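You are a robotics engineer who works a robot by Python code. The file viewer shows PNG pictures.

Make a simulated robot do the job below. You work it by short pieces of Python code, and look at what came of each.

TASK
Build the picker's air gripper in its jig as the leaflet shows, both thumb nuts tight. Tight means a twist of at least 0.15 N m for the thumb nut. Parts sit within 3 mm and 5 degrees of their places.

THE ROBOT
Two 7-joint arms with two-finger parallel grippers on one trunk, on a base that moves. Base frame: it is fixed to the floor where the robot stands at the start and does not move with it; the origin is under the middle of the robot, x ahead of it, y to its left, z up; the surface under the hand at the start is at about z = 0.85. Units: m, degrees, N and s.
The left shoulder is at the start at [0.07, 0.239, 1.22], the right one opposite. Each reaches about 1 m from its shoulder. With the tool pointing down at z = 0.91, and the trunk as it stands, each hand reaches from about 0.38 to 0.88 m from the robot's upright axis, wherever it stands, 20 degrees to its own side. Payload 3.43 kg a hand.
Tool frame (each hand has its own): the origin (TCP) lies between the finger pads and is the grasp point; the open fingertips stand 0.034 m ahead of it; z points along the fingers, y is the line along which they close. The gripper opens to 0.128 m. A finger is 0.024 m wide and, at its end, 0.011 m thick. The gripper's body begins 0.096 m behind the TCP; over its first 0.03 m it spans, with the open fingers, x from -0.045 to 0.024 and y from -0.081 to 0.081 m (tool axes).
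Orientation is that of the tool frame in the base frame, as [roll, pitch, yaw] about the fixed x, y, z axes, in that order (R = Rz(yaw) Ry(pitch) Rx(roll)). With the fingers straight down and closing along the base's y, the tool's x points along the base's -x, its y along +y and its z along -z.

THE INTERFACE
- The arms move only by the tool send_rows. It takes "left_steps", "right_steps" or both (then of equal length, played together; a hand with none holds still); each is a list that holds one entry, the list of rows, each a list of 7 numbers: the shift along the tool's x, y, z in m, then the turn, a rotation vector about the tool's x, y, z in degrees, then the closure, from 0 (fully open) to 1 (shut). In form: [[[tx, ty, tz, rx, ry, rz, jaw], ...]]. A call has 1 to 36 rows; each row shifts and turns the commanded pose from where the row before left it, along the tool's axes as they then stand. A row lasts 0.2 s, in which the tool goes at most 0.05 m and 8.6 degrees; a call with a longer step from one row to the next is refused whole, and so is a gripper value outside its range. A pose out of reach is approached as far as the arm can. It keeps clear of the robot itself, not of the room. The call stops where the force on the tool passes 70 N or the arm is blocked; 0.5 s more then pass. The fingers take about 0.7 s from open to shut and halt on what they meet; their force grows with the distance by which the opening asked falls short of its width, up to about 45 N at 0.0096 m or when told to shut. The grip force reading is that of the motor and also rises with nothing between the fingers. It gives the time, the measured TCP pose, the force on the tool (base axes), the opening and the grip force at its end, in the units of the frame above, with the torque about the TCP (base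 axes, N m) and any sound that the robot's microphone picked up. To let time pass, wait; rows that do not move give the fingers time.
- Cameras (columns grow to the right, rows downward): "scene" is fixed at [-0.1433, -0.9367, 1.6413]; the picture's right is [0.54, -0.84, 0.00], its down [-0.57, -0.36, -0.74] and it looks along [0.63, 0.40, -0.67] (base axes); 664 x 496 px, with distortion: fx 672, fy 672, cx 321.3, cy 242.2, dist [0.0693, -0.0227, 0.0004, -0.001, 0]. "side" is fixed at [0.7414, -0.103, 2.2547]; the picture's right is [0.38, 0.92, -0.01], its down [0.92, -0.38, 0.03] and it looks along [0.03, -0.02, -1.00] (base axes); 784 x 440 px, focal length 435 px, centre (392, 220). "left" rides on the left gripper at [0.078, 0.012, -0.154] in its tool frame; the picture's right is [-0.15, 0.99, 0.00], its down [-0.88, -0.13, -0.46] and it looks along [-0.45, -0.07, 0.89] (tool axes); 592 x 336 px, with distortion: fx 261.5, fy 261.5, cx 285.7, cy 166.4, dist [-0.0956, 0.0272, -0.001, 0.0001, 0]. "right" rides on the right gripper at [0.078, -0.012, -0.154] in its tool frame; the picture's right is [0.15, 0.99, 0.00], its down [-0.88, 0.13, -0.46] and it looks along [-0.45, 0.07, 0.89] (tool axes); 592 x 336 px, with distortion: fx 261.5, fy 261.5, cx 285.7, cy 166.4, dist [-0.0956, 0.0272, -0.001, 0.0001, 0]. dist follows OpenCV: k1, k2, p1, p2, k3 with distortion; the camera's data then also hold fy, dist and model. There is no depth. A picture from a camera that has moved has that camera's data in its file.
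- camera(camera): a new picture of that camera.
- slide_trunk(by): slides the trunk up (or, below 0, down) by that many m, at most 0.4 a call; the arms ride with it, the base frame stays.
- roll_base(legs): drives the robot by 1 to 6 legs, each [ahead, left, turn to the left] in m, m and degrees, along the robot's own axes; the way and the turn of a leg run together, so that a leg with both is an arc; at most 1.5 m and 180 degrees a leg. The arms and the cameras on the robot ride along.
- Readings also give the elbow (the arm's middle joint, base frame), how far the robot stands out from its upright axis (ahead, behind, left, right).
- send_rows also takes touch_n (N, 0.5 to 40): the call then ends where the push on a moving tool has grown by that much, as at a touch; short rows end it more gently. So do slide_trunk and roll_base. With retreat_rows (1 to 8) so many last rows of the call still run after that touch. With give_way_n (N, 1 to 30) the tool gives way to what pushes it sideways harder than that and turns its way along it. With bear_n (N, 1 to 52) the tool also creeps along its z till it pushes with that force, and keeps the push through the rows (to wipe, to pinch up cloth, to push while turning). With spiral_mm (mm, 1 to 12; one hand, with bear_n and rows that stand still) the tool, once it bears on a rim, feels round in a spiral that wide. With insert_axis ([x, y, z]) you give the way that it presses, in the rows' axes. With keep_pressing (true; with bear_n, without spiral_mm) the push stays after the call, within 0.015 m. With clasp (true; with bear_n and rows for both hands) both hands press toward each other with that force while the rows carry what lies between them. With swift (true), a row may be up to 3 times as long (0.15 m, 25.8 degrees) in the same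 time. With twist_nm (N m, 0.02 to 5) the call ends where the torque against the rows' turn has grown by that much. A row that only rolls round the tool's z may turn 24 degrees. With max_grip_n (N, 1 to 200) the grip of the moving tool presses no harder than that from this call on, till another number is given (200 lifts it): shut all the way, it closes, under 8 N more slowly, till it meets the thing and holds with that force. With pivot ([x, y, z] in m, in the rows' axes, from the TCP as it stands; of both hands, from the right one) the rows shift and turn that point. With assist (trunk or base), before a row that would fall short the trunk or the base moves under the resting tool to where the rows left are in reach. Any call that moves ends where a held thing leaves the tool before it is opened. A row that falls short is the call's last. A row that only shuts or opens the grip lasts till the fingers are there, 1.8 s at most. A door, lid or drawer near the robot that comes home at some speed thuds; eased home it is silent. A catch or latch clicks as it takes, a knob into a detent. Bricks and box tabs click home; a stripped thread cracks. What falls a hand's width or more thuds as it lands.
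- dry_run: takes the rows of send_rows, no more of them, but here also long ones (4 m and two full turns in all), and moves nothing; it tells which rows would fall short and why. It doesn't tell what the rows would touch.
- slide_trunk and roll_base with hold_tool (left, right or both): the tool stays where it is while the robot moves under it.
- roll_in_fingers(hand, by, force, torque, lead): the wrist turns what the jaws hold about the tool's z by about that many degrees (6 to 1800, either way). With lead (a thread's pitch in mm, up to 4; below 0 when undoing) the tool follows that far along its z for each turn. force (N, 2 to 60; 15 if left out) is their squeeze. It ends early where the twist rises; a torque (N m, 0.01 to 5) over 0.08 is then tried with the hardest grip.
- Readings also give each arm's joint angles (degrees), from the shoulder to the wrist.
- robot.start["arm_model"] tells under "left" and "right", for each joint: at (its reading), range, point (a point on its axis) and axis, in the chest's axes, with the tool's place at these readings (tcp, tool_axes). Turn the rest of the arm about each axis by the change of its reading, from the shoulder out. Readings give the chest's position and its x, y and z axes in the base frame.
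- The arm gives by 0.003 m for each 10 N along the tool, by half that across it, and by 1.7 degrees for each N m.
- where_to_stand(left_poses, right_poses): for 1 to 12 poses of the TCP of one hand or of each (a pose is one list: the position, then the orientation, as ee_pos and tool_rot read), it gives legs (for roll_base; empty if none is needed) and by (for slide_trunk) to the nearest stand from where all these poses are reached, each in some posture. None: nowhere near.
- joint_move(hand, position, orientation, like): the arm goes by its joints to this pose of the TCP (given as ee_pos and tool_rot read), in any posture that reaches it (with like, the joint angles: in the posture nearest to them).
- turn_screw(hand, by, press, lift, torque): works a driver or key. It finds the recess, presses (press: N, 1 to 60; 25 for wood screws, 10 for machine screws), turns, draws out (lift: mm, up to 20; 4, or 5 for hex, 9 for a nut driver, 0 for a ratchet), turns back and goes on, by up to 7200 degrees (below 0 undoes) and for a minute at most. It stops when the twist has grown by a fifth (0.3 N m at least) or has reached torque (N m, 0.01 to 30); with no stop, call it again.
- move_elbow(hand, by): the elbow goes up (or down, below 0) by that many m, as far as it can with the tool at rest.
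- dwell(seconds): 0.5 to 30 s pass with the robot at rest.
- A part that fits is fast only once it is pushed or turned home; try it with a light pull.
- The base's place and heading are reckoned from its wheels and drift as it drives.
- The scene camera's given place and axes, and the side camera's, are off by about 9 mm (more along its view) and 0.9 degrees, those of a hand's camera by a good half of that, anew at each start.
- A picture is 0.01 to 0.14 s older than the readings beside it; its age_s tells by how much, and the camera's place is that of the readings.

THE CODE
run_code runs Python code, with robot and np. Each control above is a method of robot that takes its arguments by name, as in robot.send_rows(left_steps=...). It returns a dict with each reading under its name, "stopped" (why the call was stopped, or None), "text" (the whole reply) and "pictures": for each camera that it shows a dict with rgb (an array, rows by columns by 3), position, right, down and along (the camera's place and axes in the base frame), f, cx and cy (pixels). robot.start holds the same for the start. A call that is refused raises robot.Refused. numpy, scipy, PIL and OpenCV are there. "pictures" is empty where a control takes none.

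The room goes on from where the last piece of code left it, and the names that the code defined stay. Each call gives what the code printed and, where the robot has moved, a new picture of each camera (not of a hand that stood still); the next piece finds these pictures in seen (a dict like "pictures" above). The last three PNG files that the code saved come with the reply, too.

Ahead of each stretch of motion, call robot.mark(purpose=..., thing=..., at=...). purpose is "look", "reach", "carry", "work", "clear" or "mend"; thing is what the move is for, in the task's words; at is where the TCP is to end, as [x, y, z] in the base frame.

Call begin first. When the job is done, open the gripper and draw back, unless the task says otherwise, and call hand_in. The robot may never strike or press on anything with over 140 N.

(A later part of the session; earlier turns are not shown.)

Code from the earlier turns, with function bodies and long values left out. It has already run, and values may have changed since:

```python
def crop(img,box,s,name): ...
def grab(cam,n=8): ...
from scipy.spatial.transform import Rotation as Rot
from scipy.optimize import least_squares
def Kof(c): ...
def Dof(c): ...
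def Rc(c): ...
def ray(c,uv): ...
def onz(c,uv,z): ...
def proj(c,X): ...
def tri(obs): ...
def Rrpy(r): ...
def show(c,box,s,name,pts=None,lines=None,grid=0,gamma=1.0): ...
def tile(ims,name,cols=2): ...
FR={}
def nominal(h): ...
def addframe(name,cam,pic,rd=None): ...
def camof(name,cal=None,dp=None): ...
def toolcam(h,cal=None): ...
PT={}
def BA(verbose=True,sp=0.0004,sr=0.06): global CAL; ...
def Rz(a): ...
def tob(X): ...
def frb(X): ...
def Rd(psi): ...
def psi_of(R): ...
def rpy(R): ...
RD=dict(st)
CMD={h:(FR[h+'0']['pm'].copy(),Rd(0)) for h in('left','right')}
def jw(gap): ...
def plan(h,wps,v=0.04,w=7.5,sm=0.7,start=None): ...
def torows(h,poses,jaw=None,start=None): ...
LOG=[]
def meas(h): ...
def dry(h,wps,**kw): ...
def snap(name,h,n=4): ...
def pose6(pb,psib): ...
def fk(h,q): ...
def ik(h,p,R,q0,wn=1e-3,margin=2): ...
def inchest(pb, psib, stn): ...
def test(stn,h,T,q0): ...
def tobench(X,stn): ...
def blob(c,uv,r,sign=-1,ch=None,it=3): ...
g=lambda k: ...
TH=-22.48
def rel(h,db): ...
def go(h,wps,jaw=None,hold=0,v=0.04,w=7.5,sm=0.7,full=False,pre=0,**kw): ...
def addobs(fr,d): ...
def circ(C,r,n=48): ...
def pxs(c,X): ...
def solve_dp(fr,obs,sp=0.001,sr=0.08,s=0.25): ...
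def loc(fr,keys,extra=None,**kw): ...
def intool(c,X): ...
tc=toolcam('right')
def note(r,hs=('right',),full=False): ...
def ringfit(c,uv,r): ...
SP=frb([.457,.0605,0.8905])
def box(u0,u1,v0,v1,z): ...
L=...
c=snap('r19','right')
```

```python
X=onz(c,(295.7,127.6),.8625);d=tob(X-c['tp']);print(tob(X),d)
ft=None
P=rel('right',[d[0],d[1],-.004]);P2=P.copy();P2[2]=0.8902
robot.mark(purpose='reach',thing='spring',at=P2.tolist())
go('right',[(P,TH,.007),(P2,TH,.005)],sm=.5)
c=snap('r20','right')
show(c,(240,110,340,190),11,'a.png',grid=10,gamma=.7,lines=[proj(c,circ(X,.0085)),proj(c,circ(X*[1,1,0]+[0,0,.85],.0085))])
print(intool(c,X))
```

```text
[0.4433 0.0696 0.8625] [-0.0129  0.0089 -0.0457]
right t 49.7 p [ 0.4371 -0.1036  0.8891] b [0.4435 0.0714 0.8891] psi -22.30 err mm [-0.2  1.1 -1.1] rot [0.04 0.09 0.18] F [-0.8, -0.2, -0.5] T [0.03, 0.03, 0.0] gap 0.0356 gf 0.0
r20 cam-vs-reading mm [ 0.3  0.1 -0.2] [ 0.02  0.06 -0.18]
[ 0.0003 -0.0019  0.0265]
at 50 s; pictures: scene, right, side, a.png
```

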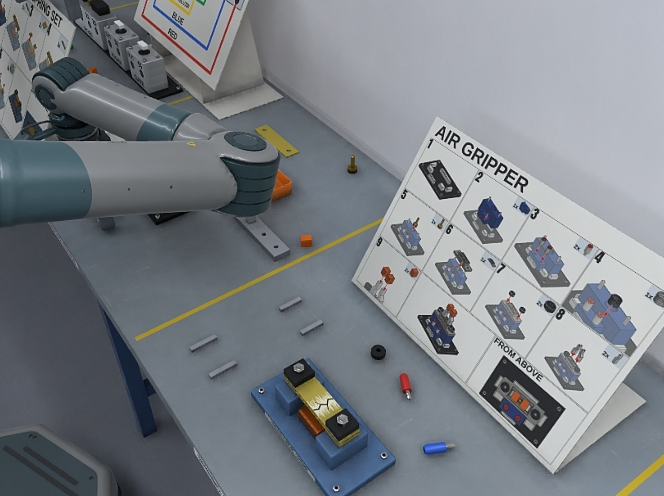

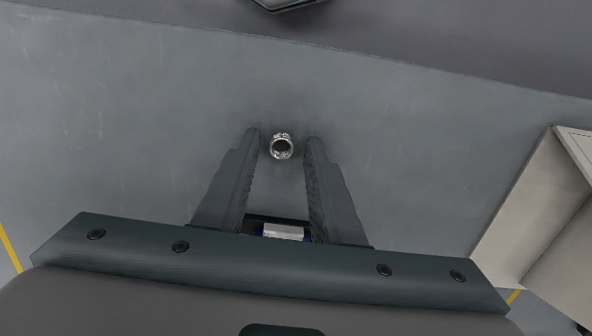

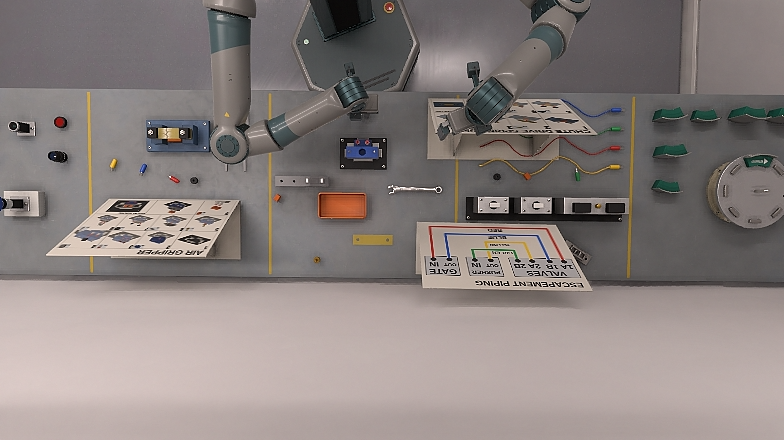

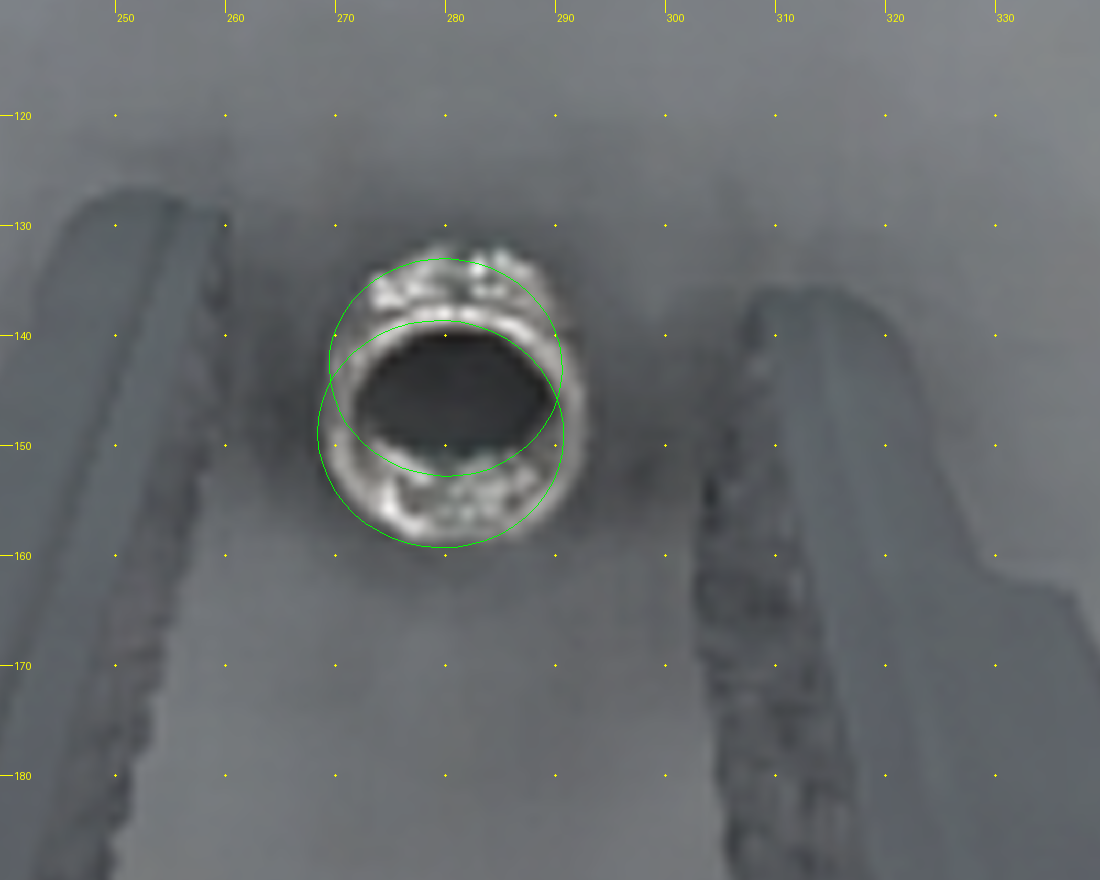

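```python
go('right',[(rel('right',[0,-.0008,.0005]),TH)],jaw=1.0,sm=0,hold=1,max_grip_n=14)
c=snap('r21','right');zb=c['tp'][2]-.850
print(zb)
assert 0.013<RD['right_finger_gap']<0.02
BO=PT['bore'];hov=np.array([BO[0],BO[1],0.9012+zb+.005])
robot.mark(purpose='carry',thing='spring',at=[float(BO[0]),float(BO[1]),0.937])
go('right',[(rel('right',[.005,0,.075]),TH,.03),(hov+[0,0,.02],TH,.03),(hov,TH,.007)])
c=snap('r22','right');c=loc('r22',['jFR','jFL','jBR','jBL'])
tile([show(camof('r21'),(250,115,320,175),11,None,grid=5,gamma=.7),show(c,(250,115,320,175),11,None,grid=5,gamma=.7,lines=[proj(c,circ(BO,.0105))])],'a.png')
show(c,(190,40,400,200),6,'b.png',grid=10,gamma=.7,pts=proj(c,[PT[k] for k in PT]))
```

```text
right t 51.4 p [ 0.436  -0.1048  0.8915] b [0.4429 0.0699 0.8915] psi -22.40 err mm [-1.   0.7  0.8] rot [0.11 0.28 0.08] F [0.3, -0.1, -0.3] T [0.0, -0.01, 0.02] gap 0.0178 gf 12.6
r21 cam-vs-reading mm [ 0.2  0.3 -1.4] [-0.03  0.07 -0.01]
0.04080346804354973
right t 54.0 p [ 0.5563 -0.14    0.9462] b [0.5676 0.0833 0.9462] psi -22.40 err mm [ 0.8  0.8 -0.8] rot [ 0.05 -0.13  0.08] F [1.0, -0.1, 0.1] T [0.02, 0.01, 0.0] gap 0.0178 gf 12.5
r22 cam-vs-reading mm [-0.1 -0.3 -1. ] [-0.07  0.17 -0.05]
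r22 dp [-0.82 -0.81  1.18] [-0.02  0.01  0.03] res {'jFR': [0.07, 0.08], 'jFL': [0.0, 0.03], 'jBR': [0.03, -0.21], 'jBL': [-0.06, 0.07]}
  tcp b [0.5671 0.0821 0.9469] minus CMD [ 0.  -0.2 -0.1] psi -22.39
at 54 s; pictures: scene, right, side, a.png, b.png
```

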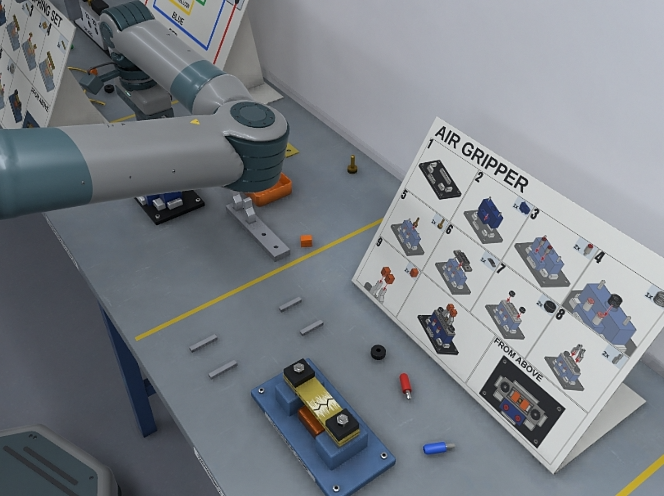

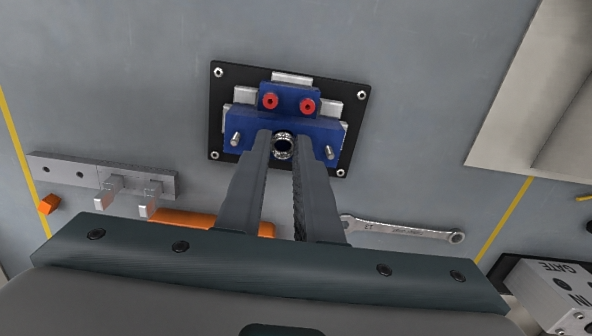

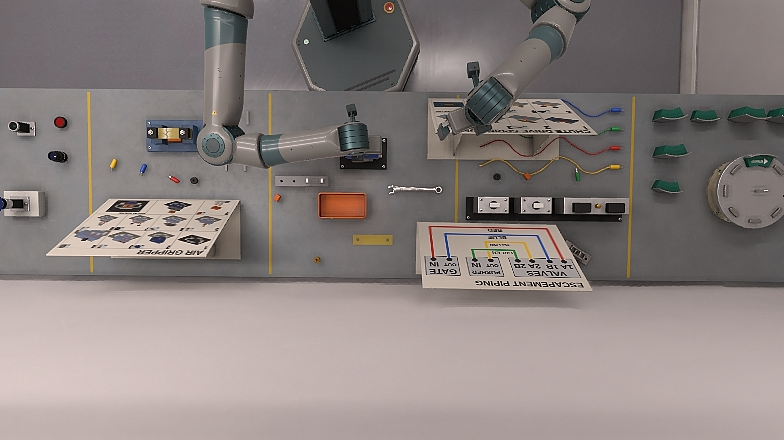

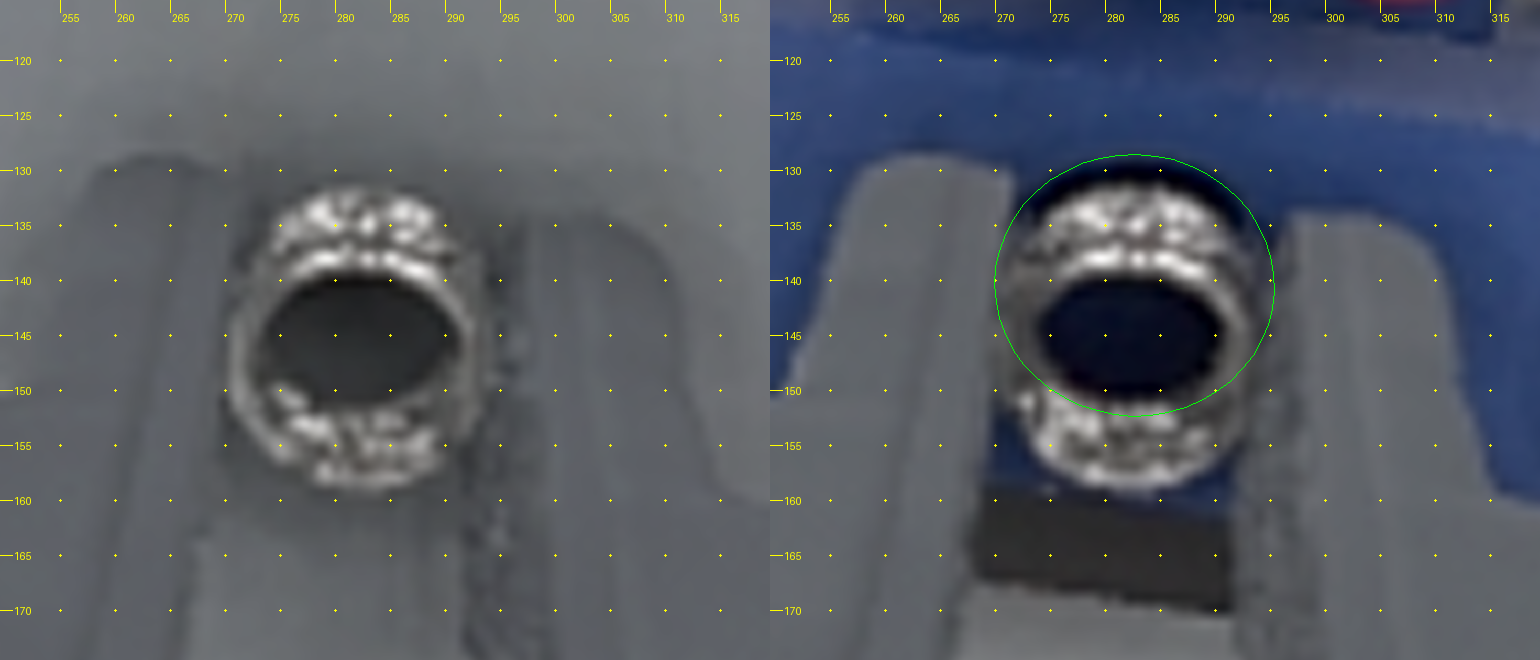

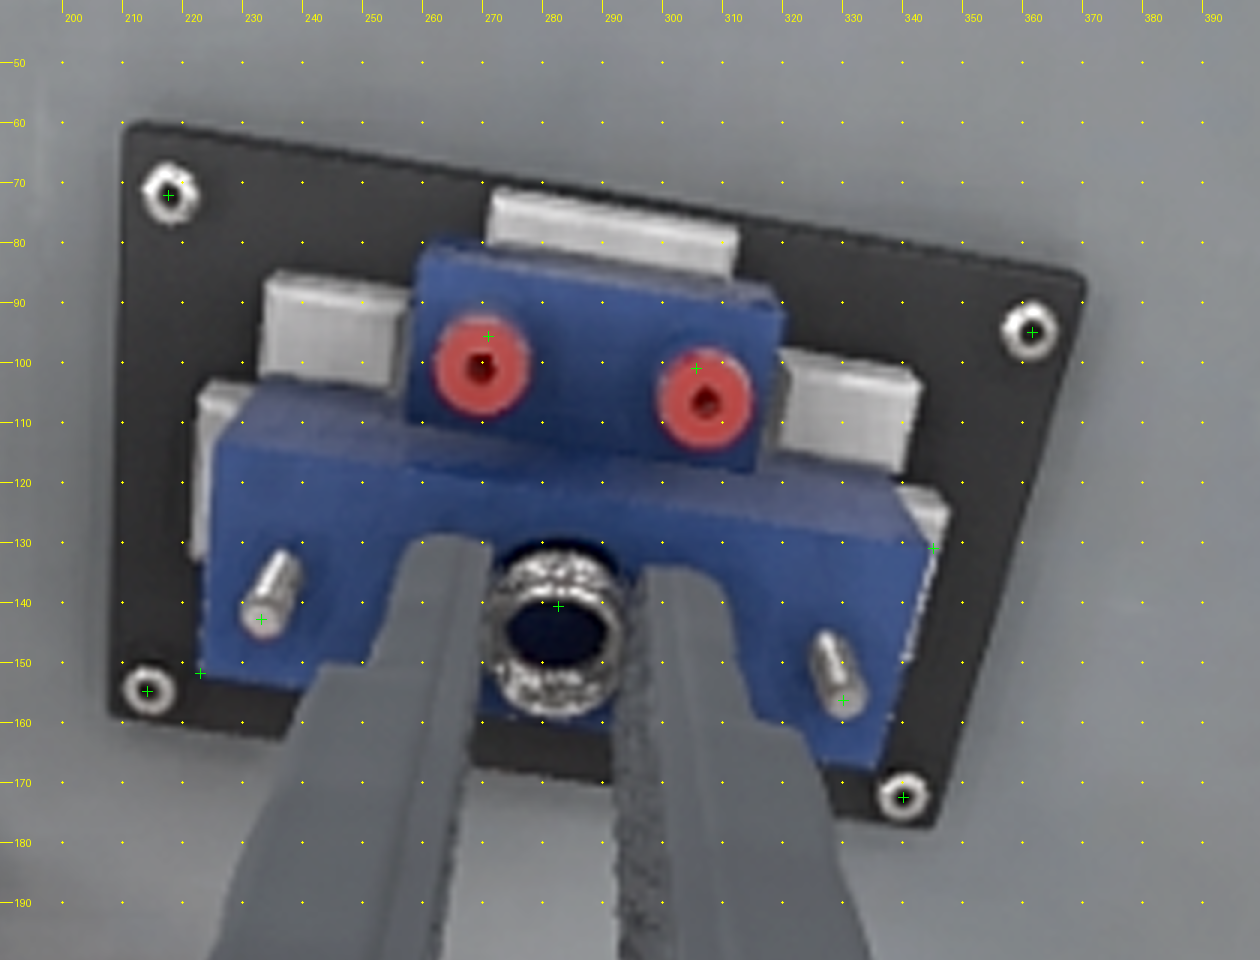

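```python
s=onz(tc,(281.7,147.9),zb-.0125);d=tob(BO-(c['tp']+c['tR']@(s*[1,1,0]+[0,0,zb])));print(s,d*1e3)
go('right',[(rel('right',[d[0],d[1],-.002]),TH),(rel('right',[d[0],d[1],-.0108]),TH)],v=.004,sm=.3,touch_n=4)
c=snap('r23','right');c=loc('r23',['jFR','jFL','jBR','jBL'])
print(tob(BO-(c['tp']+c['tR']@(s*[1,1,0]+[0,0,zb])))*1e3)
if c['tp'][2]<0.939:
    robot.mark(purpose='clear',thing='spring',at=CMD['right'][0].tolist())
    go('right',[],jaw=jw(0.028),hold=2,max_grip_n=200)
    c=snap('r24','right',8)
tile([show(camof('r23'),(250,115,320,175),11,None,grid=5,gamma=.7),show(c,(250,115,320,175),11,None,grid=5,gamma=.45)],'a.png')
```

```text
[ 0.0008 -0.0004  0.0283] [ 0.8017  0.5587 -4.8617]
STOPPED: stopped in row 4 (right hand): the force on the tool changed by as much as was asked; the commanded pose now lies on the row's line, as far along as the tool got
right t 55.7 p [ 0.5559 -0.1397  0.9376] b [0.5671 0.0835 0.9376] psi -22.40 err mm [-0.5  0.9  1.4] rot [ 0.05 -0.13  0.08] F [0.2, -0.4, 0.0] T [0.0, 0.03, -0.02] gap 0.0178 gf 13.1
r23 cam-vs-reading mm [ 0.7 -1.7 -0.5] [-0.01  0.18  0.05]
r23 dp [-0.83 -0.97  0.25] [-0.02  0.01 -0.01] res {'jFR': [-0.02, 0.14], 'jFL': [-0.01, -0.07], 'jBR': [0.06, -0.14], 'jBL': [0.05, 0.09]}
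  tcp b [0.5673 0.0816 0.9376] minus CMD [-0.6 -1.2  0. ] psi -22.39
[0.5951 1.0524 4.4392]
right t 56.4 p [ 0.5561 -0.1396  0.9377] b [0.5672 0.0836 0.9377] psi -22.40 err mm [-0.3  1.   0.1] rot [ 0.05 -0.13  0.08] F [-0.5, 0.8, 0.1] T [-0.01, -0.03, -0.03] gap 0.028 gf 0.1
r24 cam-vs-reading mm [ 0.7 -1.7 -0.4] [0.   0.23 0.06]
at 56 s; pictures: scene, right, side, a.png
```

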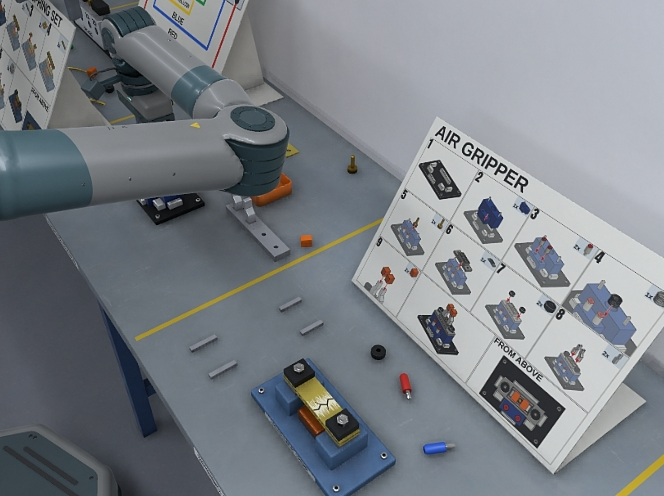

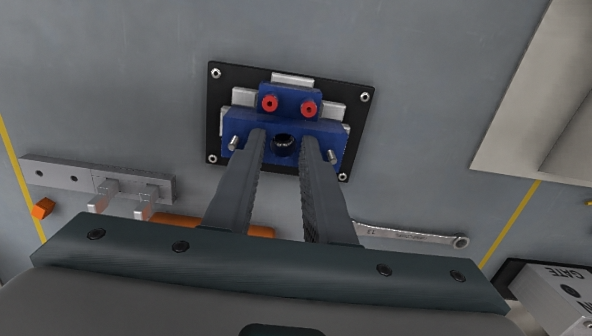

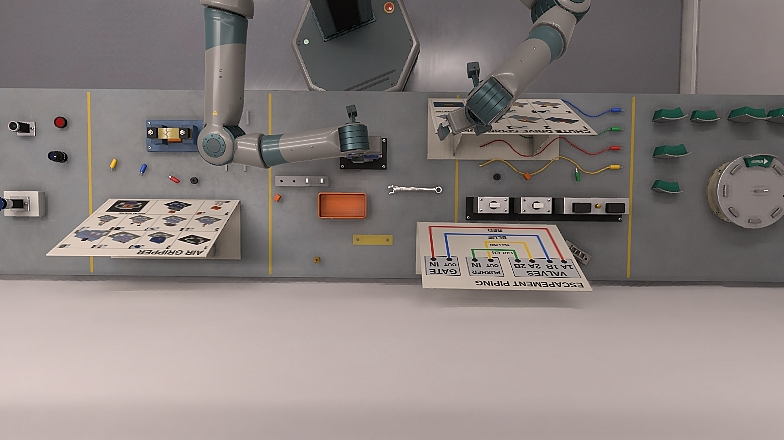

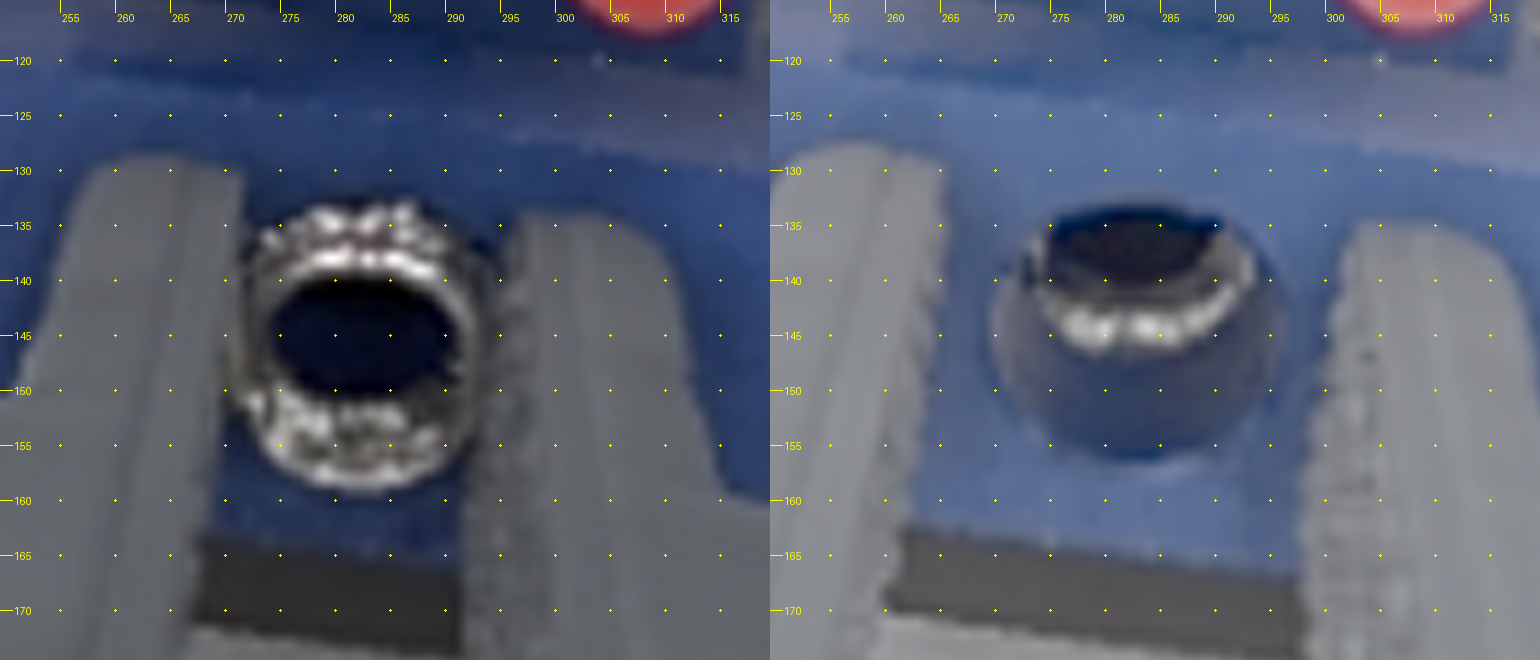

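```python
c=loc('r24',['jFR','jFL','jBR','jBL'])
ims=[show(c,(262,122,304,164),14,None,gamma=.45,lines=[proj(c,circ(BO*[1,1,0]+[0,0,z],.0083)) for z in(.876,.881,.886)])]
ims.append(show(camof('scene0'),(335,145,370,180),17,None,grid=5,gamma=.6))
c2=camof('r2');ims.append(show(c2,(95,120,150,170),11,None,grid=5,gamma=.6))
tile(ims,'a.png',3)
c1=camof('r1')
print('back edge',[tob(onz(c1,uv,.85)) for uv in[(137,2),(100,55),(40,135)]])
print(tob(PT['pisTop']))
```

```text
r24 dp [-0.76 -0.95  0.08] [-0.02  0.01  0.01] res {'jFR': [-0.04, 0.01], 'jFL': [0.01, -0.01], 'jBR': [0.12, -0.07], 'jBL': [-0.02, 0.09]}
  tcp b [0.5675 0.0818 0.9376] minus CMD [-0.4 -1.  -0. ] psi -22.37
back edge [array([ 0.9669, -0.1315,  0.85  ]), array([ 0.9635, -0.0362,  0.85  ]), array([0.9662, 0.1545, 0.85  ])]
[ 0.9081 -0.065   0.8851]
at 56 s; pictures: a.png
```

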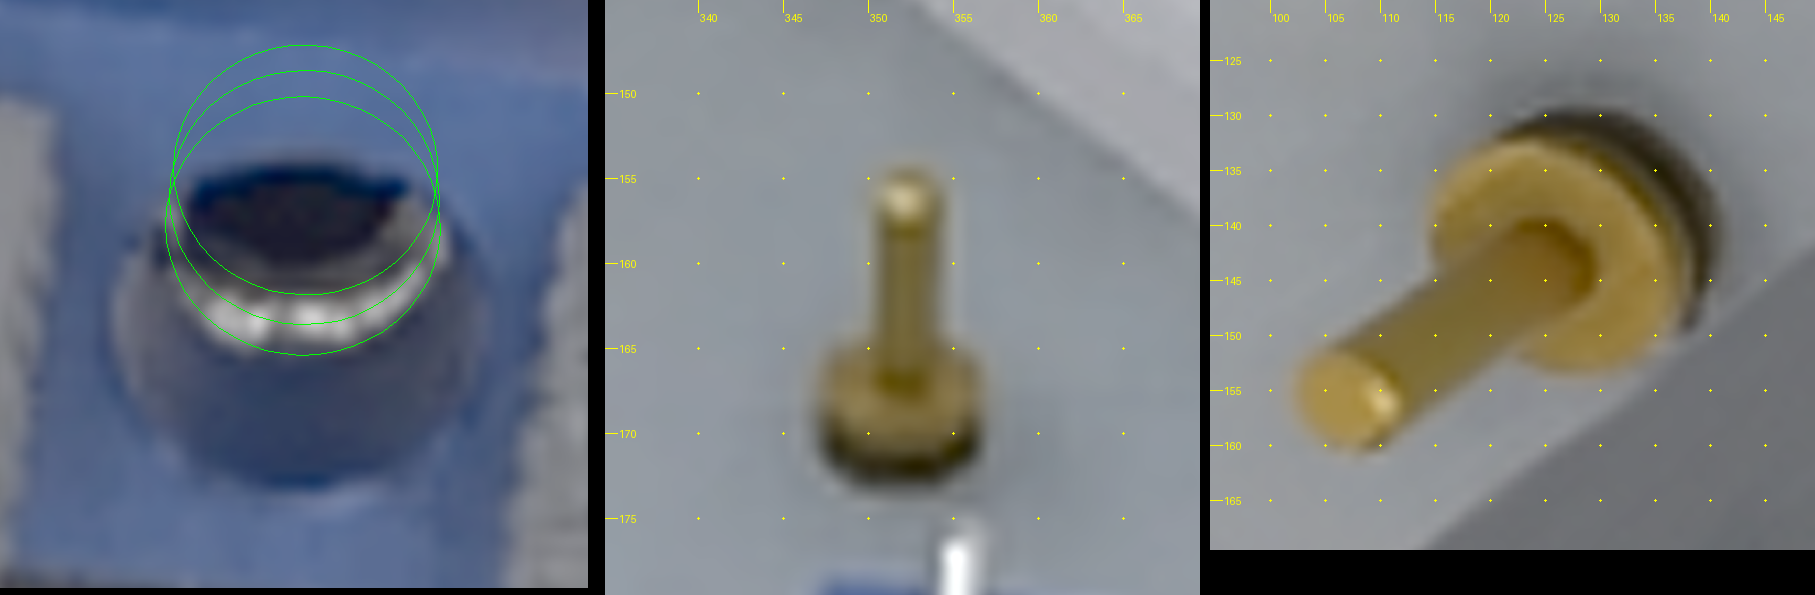

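```python
def Rt(psi,a): return Rd(psi)@Rot.from_euler('y',-a,degrees=True).as_matrix()
RP=Rt(TH,12);tipP=PT['pisTop']*[1,1,0]+[0,0,.8765];GP=tipP-RP@[0,0,.034];print(tob(GP))
wps=[(rel('right',[0,0,.035]),TH,.025),(GP+[0,0,.06],RP),(GP+[0,0,.022],RP,.015)]
r=dry('right',wps+[(GP,RP)])
if 'every row' in r['text']:
    robot.mark(purpose='reach',thing='piston',at=GP.tolist())
    go('right',wps)
    c=snap('r25','right');addframe('s25','scene',grab('scene',6));addframe('d25','side',grab('side',6))
    tile([show(c,(240,100,340,180),8,None,grid=10,gamma=.7,pts=proj(c,[PT['pisTop']])),show(camof('s25'),(115,145,215,230),8,None,grid=10,gamma=.6),show(camof('d25'),(335,130,395,175),13,None,grid=5,gamma=.6)],'a.png')
```

```text
[ 0.901  -0.065   0.9098]
16 rows
every row is in reach
right t 59.9 p [ 0.8082 -0.4038  0.9325] b [ 0.9012 -0.0641  0.9325] psi -22.40 err mm [0.5 0.7 0.7] rot [-0.09  0.04  0.06] F [0.1, 0.6, -0.6] T [0.01, -0.03, 0.01] gap 0.028 gf 0.1
r25 cam-vs-reading mm [-0.3 -1.6 -2.1] [-0.02  0.22 -0.2 ]
at 60 s; pictures: scene, right, side, a.png
```

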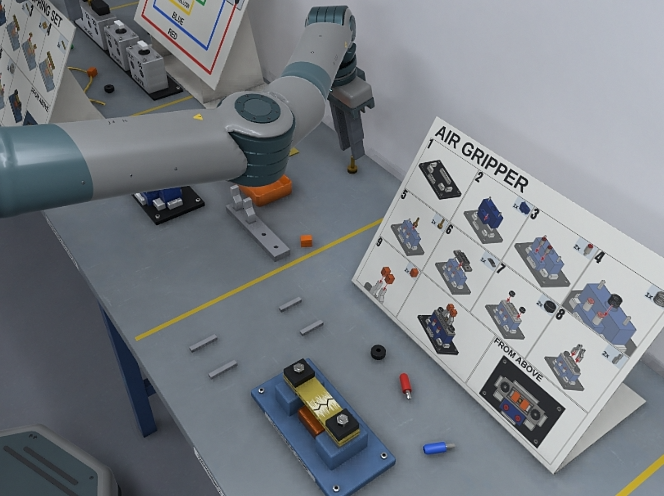

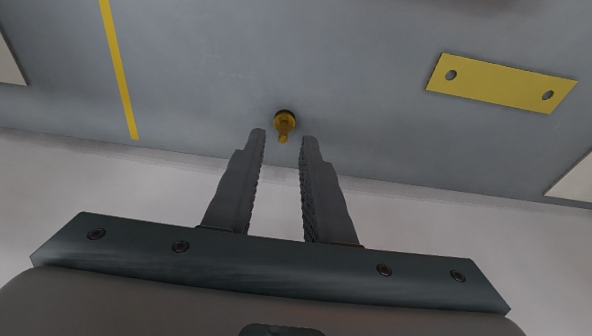

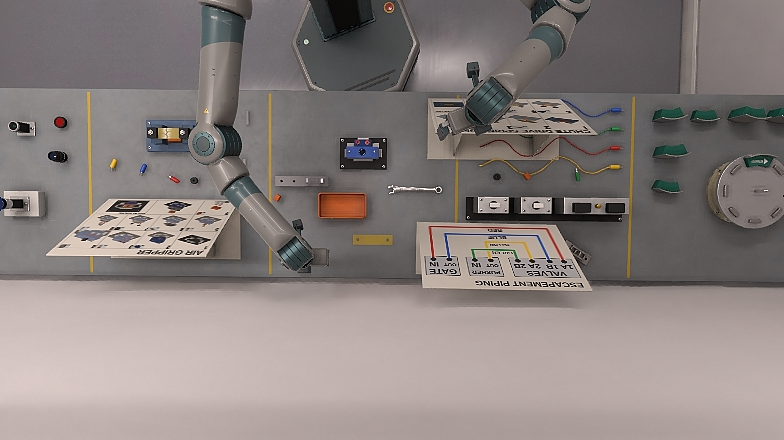

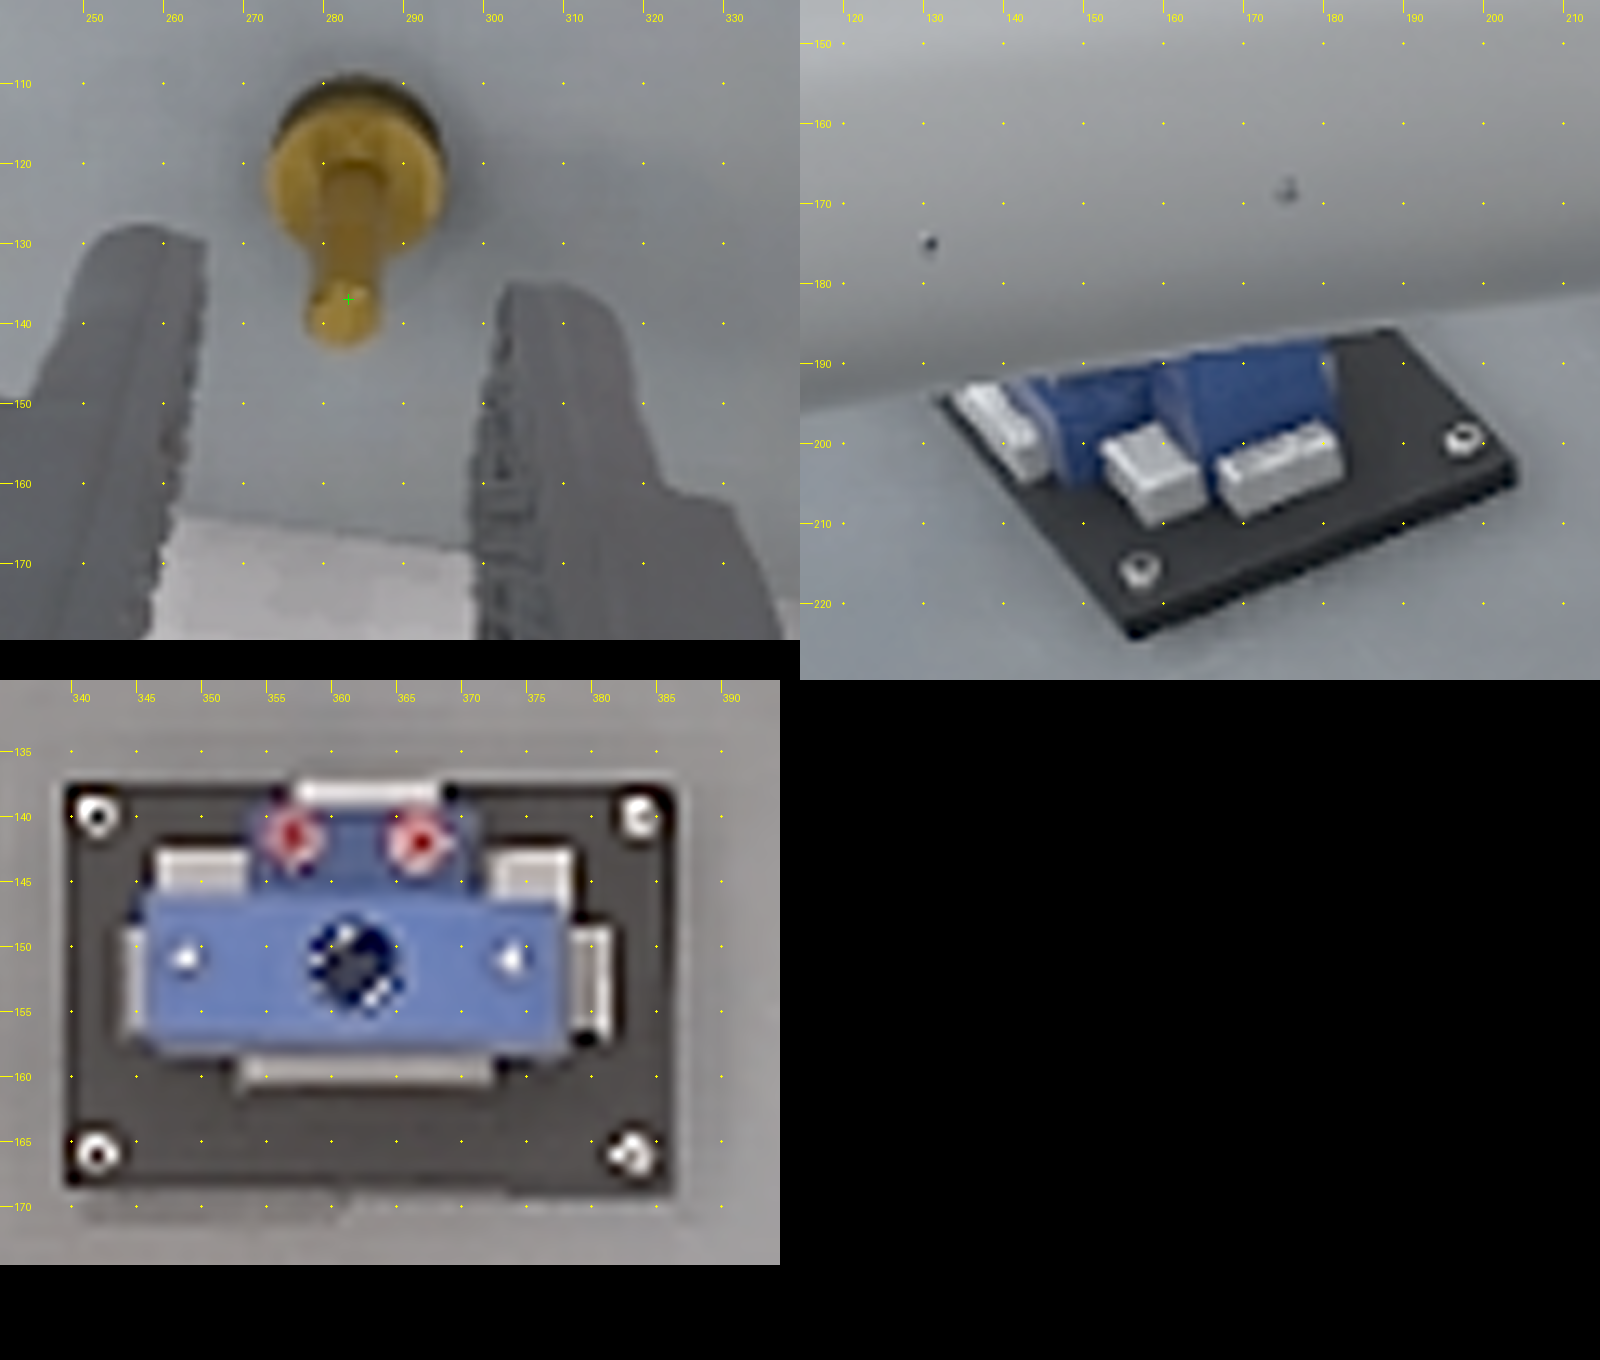

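```python
X,e=tri([(c,(282.4,139.0)),(camof('r2'),(106.8,156.0)),(camof('r1'),(128.5,74.2)),(camof('scene0'),(352.4,156.2))]);print(tob(X),e)
Xh,e=tri([(c,(284.0,122.7)),(camof('r2'),(125.9,142.7)),(camof('r1'),(138.4,71.5)),(camof('scene0'),(352.0,167.2))]);print(tob(Xh),e)
X2=onz(c,(282.4,139.0),X[2]);print(tob(X2))
tip=c['tp']+c['tR']@[0,0,.034];d=X2-tip;d[2]=(X[2]-.0088)-tip[2];print(tob(d))
go('right',[(CMD['right'][0]+d*[1,1,.3],RP),(CMD['right'][0]+d,RP)],v=.006,sm=.5)
c=snap('r26','right');print('rod top in tool',intool(c,X2))
show(c,(245,110,325,180),10,'a.png',grid=10,gamma=.7,pts=proj(c,[X2]))
```

```text
[ 0.9083 -0.0654  0.8856] [0.001344516176907108, 0.0003586979437060733, 0.0003618436481876178, 0.0007221575150059515]
[ 0.9084 -0.0654  0.8586] [0.0010550025589454969, 0.0008069552950258285, 0.00033125906751479186, 0.00043591447014987365]
[ 0.9098 -0.0653  0.8856]
[ 0.0015 -0.0003 -0.0214]
right t 61.5 p [ 0.8093 -0.4045  0.9087] b [ 0.9025 -0.0643  0.9087] psi -22.40 err mm [ 0.3  0.9 -1.7] rot [-0.09  0.04  0.06] F [0.5, -0.9, 0.0] T [0.02, 0.0, 0.01] gap 0.028 gf 0.0
r26 cam-vs-reading mm [-0.4 -0.7 -0.5] [ 0.09  0.14 -0.06]
rod top in tool [-0.0026 -0.0005  0.0239]
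at 61 s; pictures: scene, right, side, a.png
```

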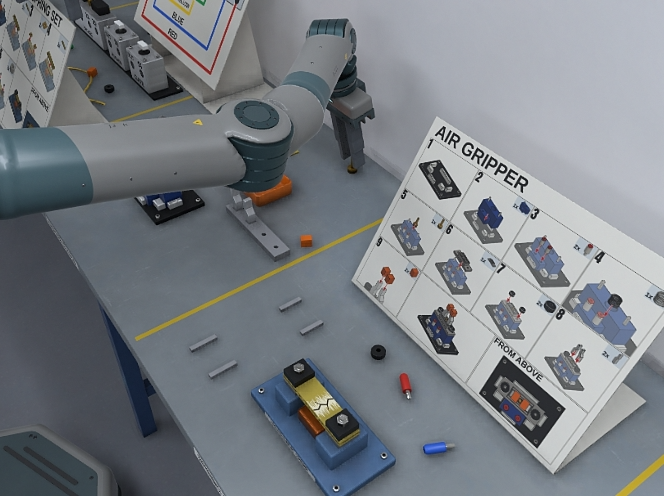

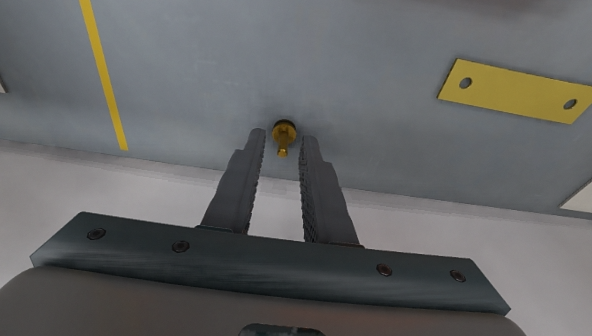

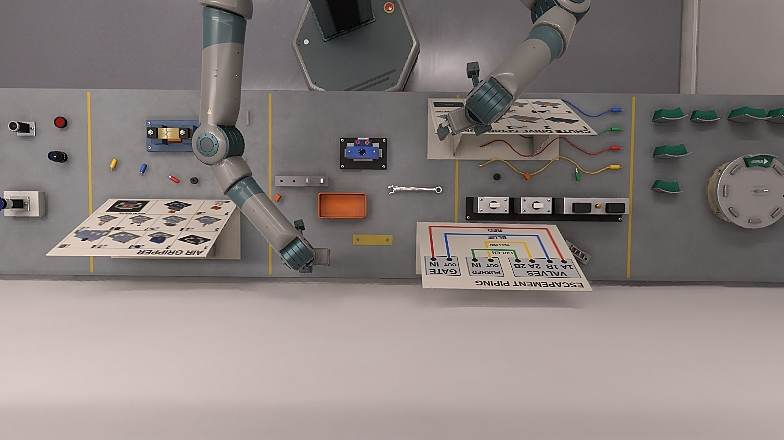

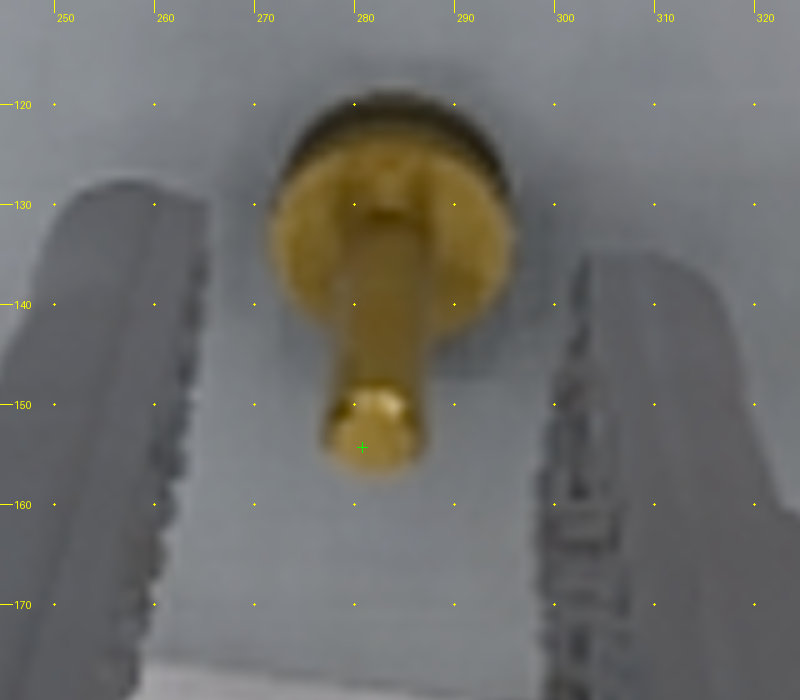

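```python
go('right',[],jaw=1.0,hold=1,max_grip_n=25)
c=snap('r27','right');z0=(c['tp'][2]+camof('r26')['tp'][2]+CMD['right'][0][2])/3;print(z0)
assert 0.004<RD['right_finger_gap']<0.009
off=CMD['right'][0]-(X*[1,1,0]+[0,0,.85])
hov=BO*[1,1,0]+[0,0,.9015+.005]+off
robot.mark(purpose='carry',thing='piston',at=(hov-[0,0,.023]).tolist())
go('right',[(rel('right',[-.01,0,.08]),RP,.03),(hov+[0,0,.025],RP),(hov,RP,.008)])
c=snap('r28','right');c=loc('r28',['jFR','jFL','jBR','jBL'])
tile([show(camof('r27'),(250,105,320,170),11,None,grid=5,gamma=.7),show(c,(250,105,320,170),11,None,grid=5,gamma=.7,lines=[proj(c,circ(BO,.0105))])],'a.png')
```

```text
right t 63.5 p [ 0.8089 -0.4044  0.9089] b [ 0.9021 -0.0644  0.9089] psi -22.50 err mm [-0.1  1.  -1.5] rot [0.22 0.02 0.02] F [-0.3, -0.1, -0.3] T [0.03, -0.01, 0.01] gap 0.0066 gf 31.0
r27 cam-vs-reading mm [ 0.1 -1.9 -0. ] [ 0.1  -0.06 -0.11]
0.9092372059620867
right t 67.9 p [ 0.5489 -0.1379  0.9671] b [0.5599 0.0825 0.9671] psi -22.50 err mm [-1.3  0.6  0.2] rot [ 0.11  0.28 -0.02] F [0.4, 0.0, -0.5] T [0.03, 0.0, 0.0] gap 0.0066 gf 31.0
r28 cam-vs-reading mm [ 0.4 -0.6 -0.3] [-0.12 -0.02 -0.02]
r28 dp [-0.44  0.33 -0.31] [-0.01  0.01  0.03] res {'jFR': [0.07, 0.02], 'jFL': [-0.03, 0.03], 'jBR': [-0.13, -0.11], 'jBL': [0.05, 0.09]}
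  tcp b [0.5597 0.0824 0.9667] minus CMD [-1.7 -0.  -0.2] psi -22.47
at 68 s; pictures: scene, right, side, a.png
```

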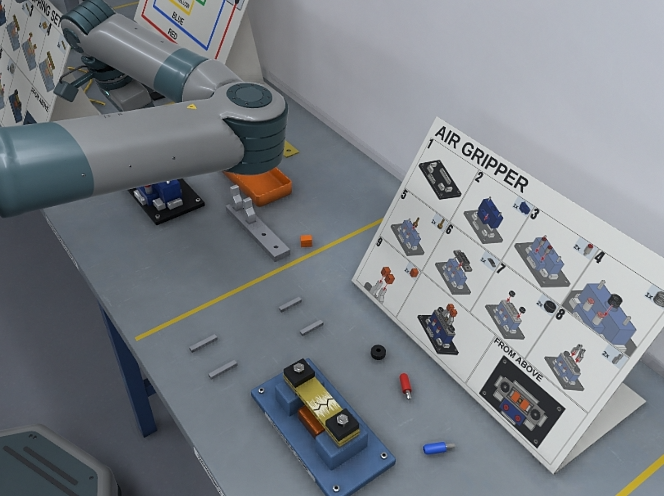

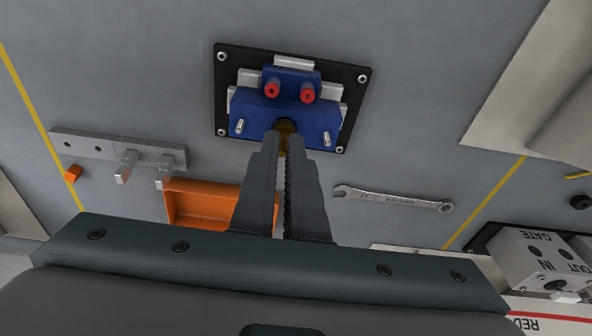

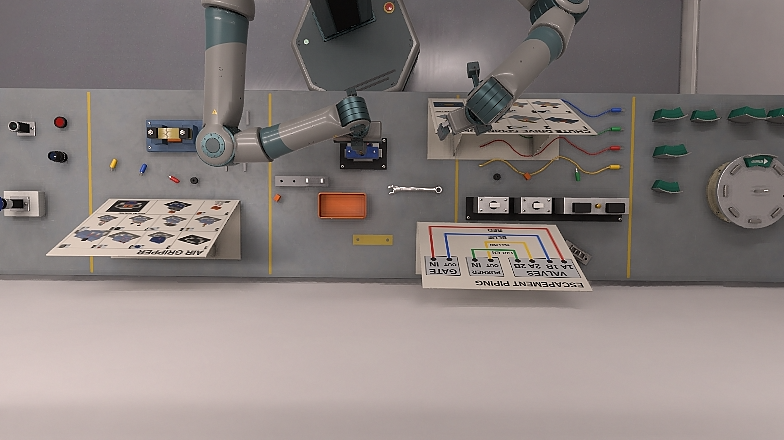

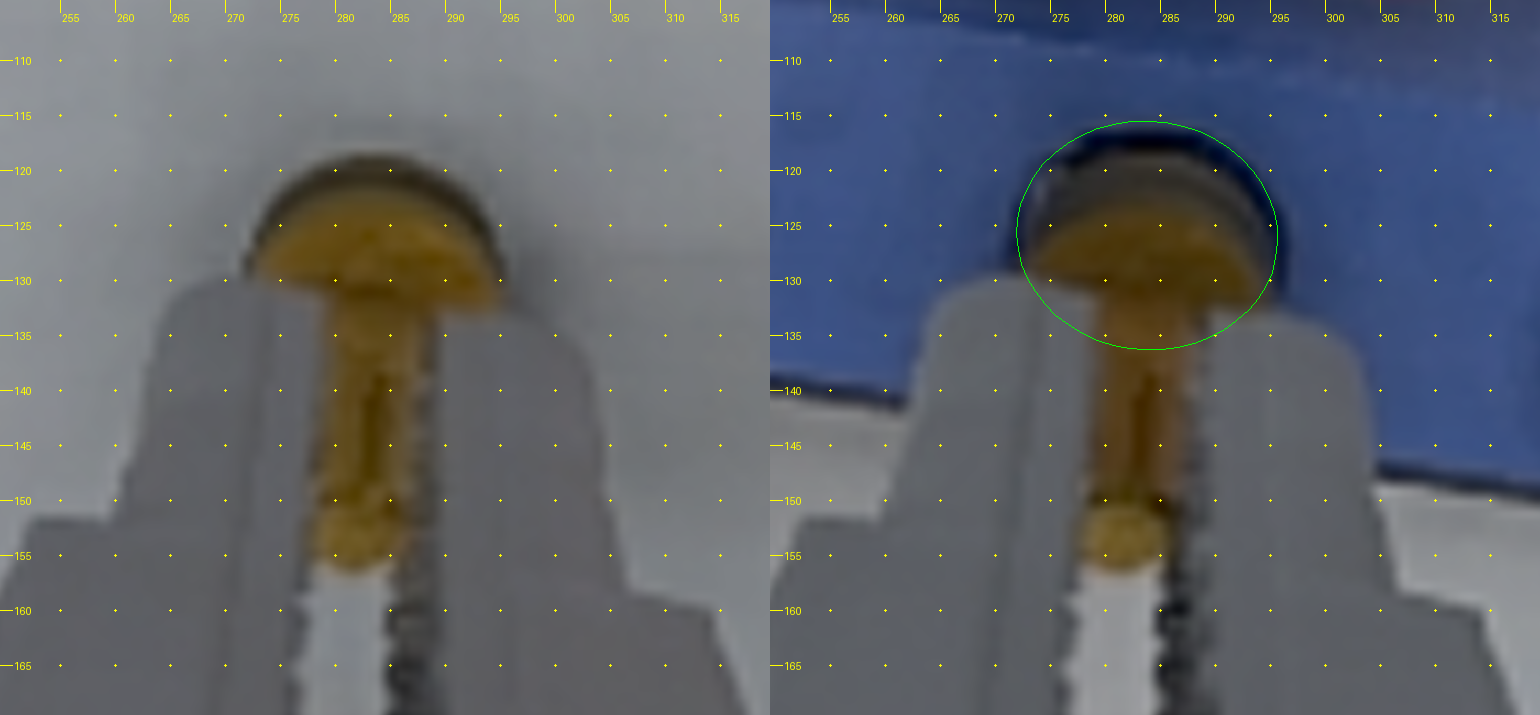

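```python
from scipy.ndimage import map_coordinates
def edge(c,P,N,rng=2.,sign=0,ch=None):
    """for pixels P with unit normals N: sub-pixel offset of the strongest edge"""
    g=c['rgb'].astype(float);g=g.mean(2) if ch is None else g@np.array(ch,float)
    t=np.arange(-rng-.5,rng+.51,.1);out=[];w=[]
    for p,n in zip(P,N):
        v=map_coordinates(g,[p[1]+t*n[1],p[0]+t*n[0]],order=3,mode='nearest',prefilter=False);d=v[10:]-v[:-10]
        d=np.abs(d) if sign==0 else d*sign;k=np.argmax(d);out.append(p+n*t[5+k]);w.append(d[k])
    return np.array(out),np.array(w)
def fitcirc(c,C,r,a0,a1,sign=0,ch=None,rng=2.,fixr=False,n=30):
    C=np.array(C,float);a=np.radians(np.linspace(a0,a1,n)+TH)
    for it in range(3):
        U=np.c_[np.cos(a),np.sin(a),0*a];P=proj(c,C+r*U);T=proj(c,C+r*np.c_[np.cos(a+.01),np.sin(a+.01),0*a])-P
        N=np.c_[T[:,1],-T[:,0]];N/=np.linalg.norm(N,axis=1)[:,None];N*=np.sign(np.sum(N*(P-proj(c,C)),1))[:,None]
        E,w=edge(c,P,N,rng if it==0 else 1.,sign,ch);W=np.array([onz(c,e,C[2]) for e in E])
        s=least_squares(lambda x:(np.linalg.norm(W[:,:2]-x[:2],axis=1)-(r if fixr else x[2]))*1e4,[C[0],C[1],r],loss='soft_l1',f_scale=2,x_scale=1e-3)
        C[:2]=s.x[:2];r=r if fixr else s.x[2]
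    return C,r,np.std(s.fun)/10
c6=camof('r26');c7=camof('r27')
Ch,rh,e=fitcirc(c6,onz(c6,(283.8,133.4),.8586),.0098,30,110,ch=[1,0,-1],sign=-1,fixr=True,n=12);print('head side',tob(Ch-c6['tp']),e)
Cb,rb,e=fitcirc(c6,onz(c6,(283.8,133.4),.8586)*[1,1,0]+[0,0,.8505],.0098,110,250,sign=1);print('r26 bottom',tob(Cb-c6['tp']),rb,e,'head top',tob(onz(c6,(283.8,133.4),.8586)-c6['tp']),'rod top',tob(onz(c6,(282.1,153.3),.8856)-c6['tp']))
Cb,rb,e=fitcirc(c7,Cb,.0098,110,250,sign=1);print('r27 bottom',tob(Cb-c7['tp']),rb,e)
Cb,rb,e=fitcirc(c7,Cb,.0098,110,250,sign=1,fixr=True);print('r27 bottom',tob(Cb-c7['tp']),rb,e)
pb=intool(c7,Cb)
print('bore r24',[ (tob(a[0]),a[1],a[2]) for a in [fitcirc(camof('r5'),BO,.0105,0,360,sign=1),fitcirc(c,BO,.0105,110,250,sign=1,rng=1.5)]])
print('need',tob(BO-(c['tp']+c['tR']@pb))*1e3)
```

```text
head side [ 0.0063  0.0003 -0.0498] 0.048108161467453295
r26 bottom [ 0.0059  0.0001 -0.0579] 0.009676949790000878 0.09898603490031423 head top [ 0.0054  0.0002 -0.0498] rod top [ 0.0064  0.0003 -0.0228]
r27 bottom [ 0.0059  0.0001 -0.0584] 0.009688376545127188 0.0783947534062501
r27 bottom [ 0.0061  0.0001 -0.0584] 0.0098 0.07976446860610137
bore r24 [(array([0.5673, 0.0823, 0.9012]), np.float64(0.010453855512186654), np.float64(0.199665862011063)), (array([0.569 , 0.0823, 0.9012]), np.float64(0.011870283514928925), np.float64(0.2719918729481572))]
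need [ 1.5209  0.08   -6.9964]
at 68 s; pictures: none, as the robot has not moved
```

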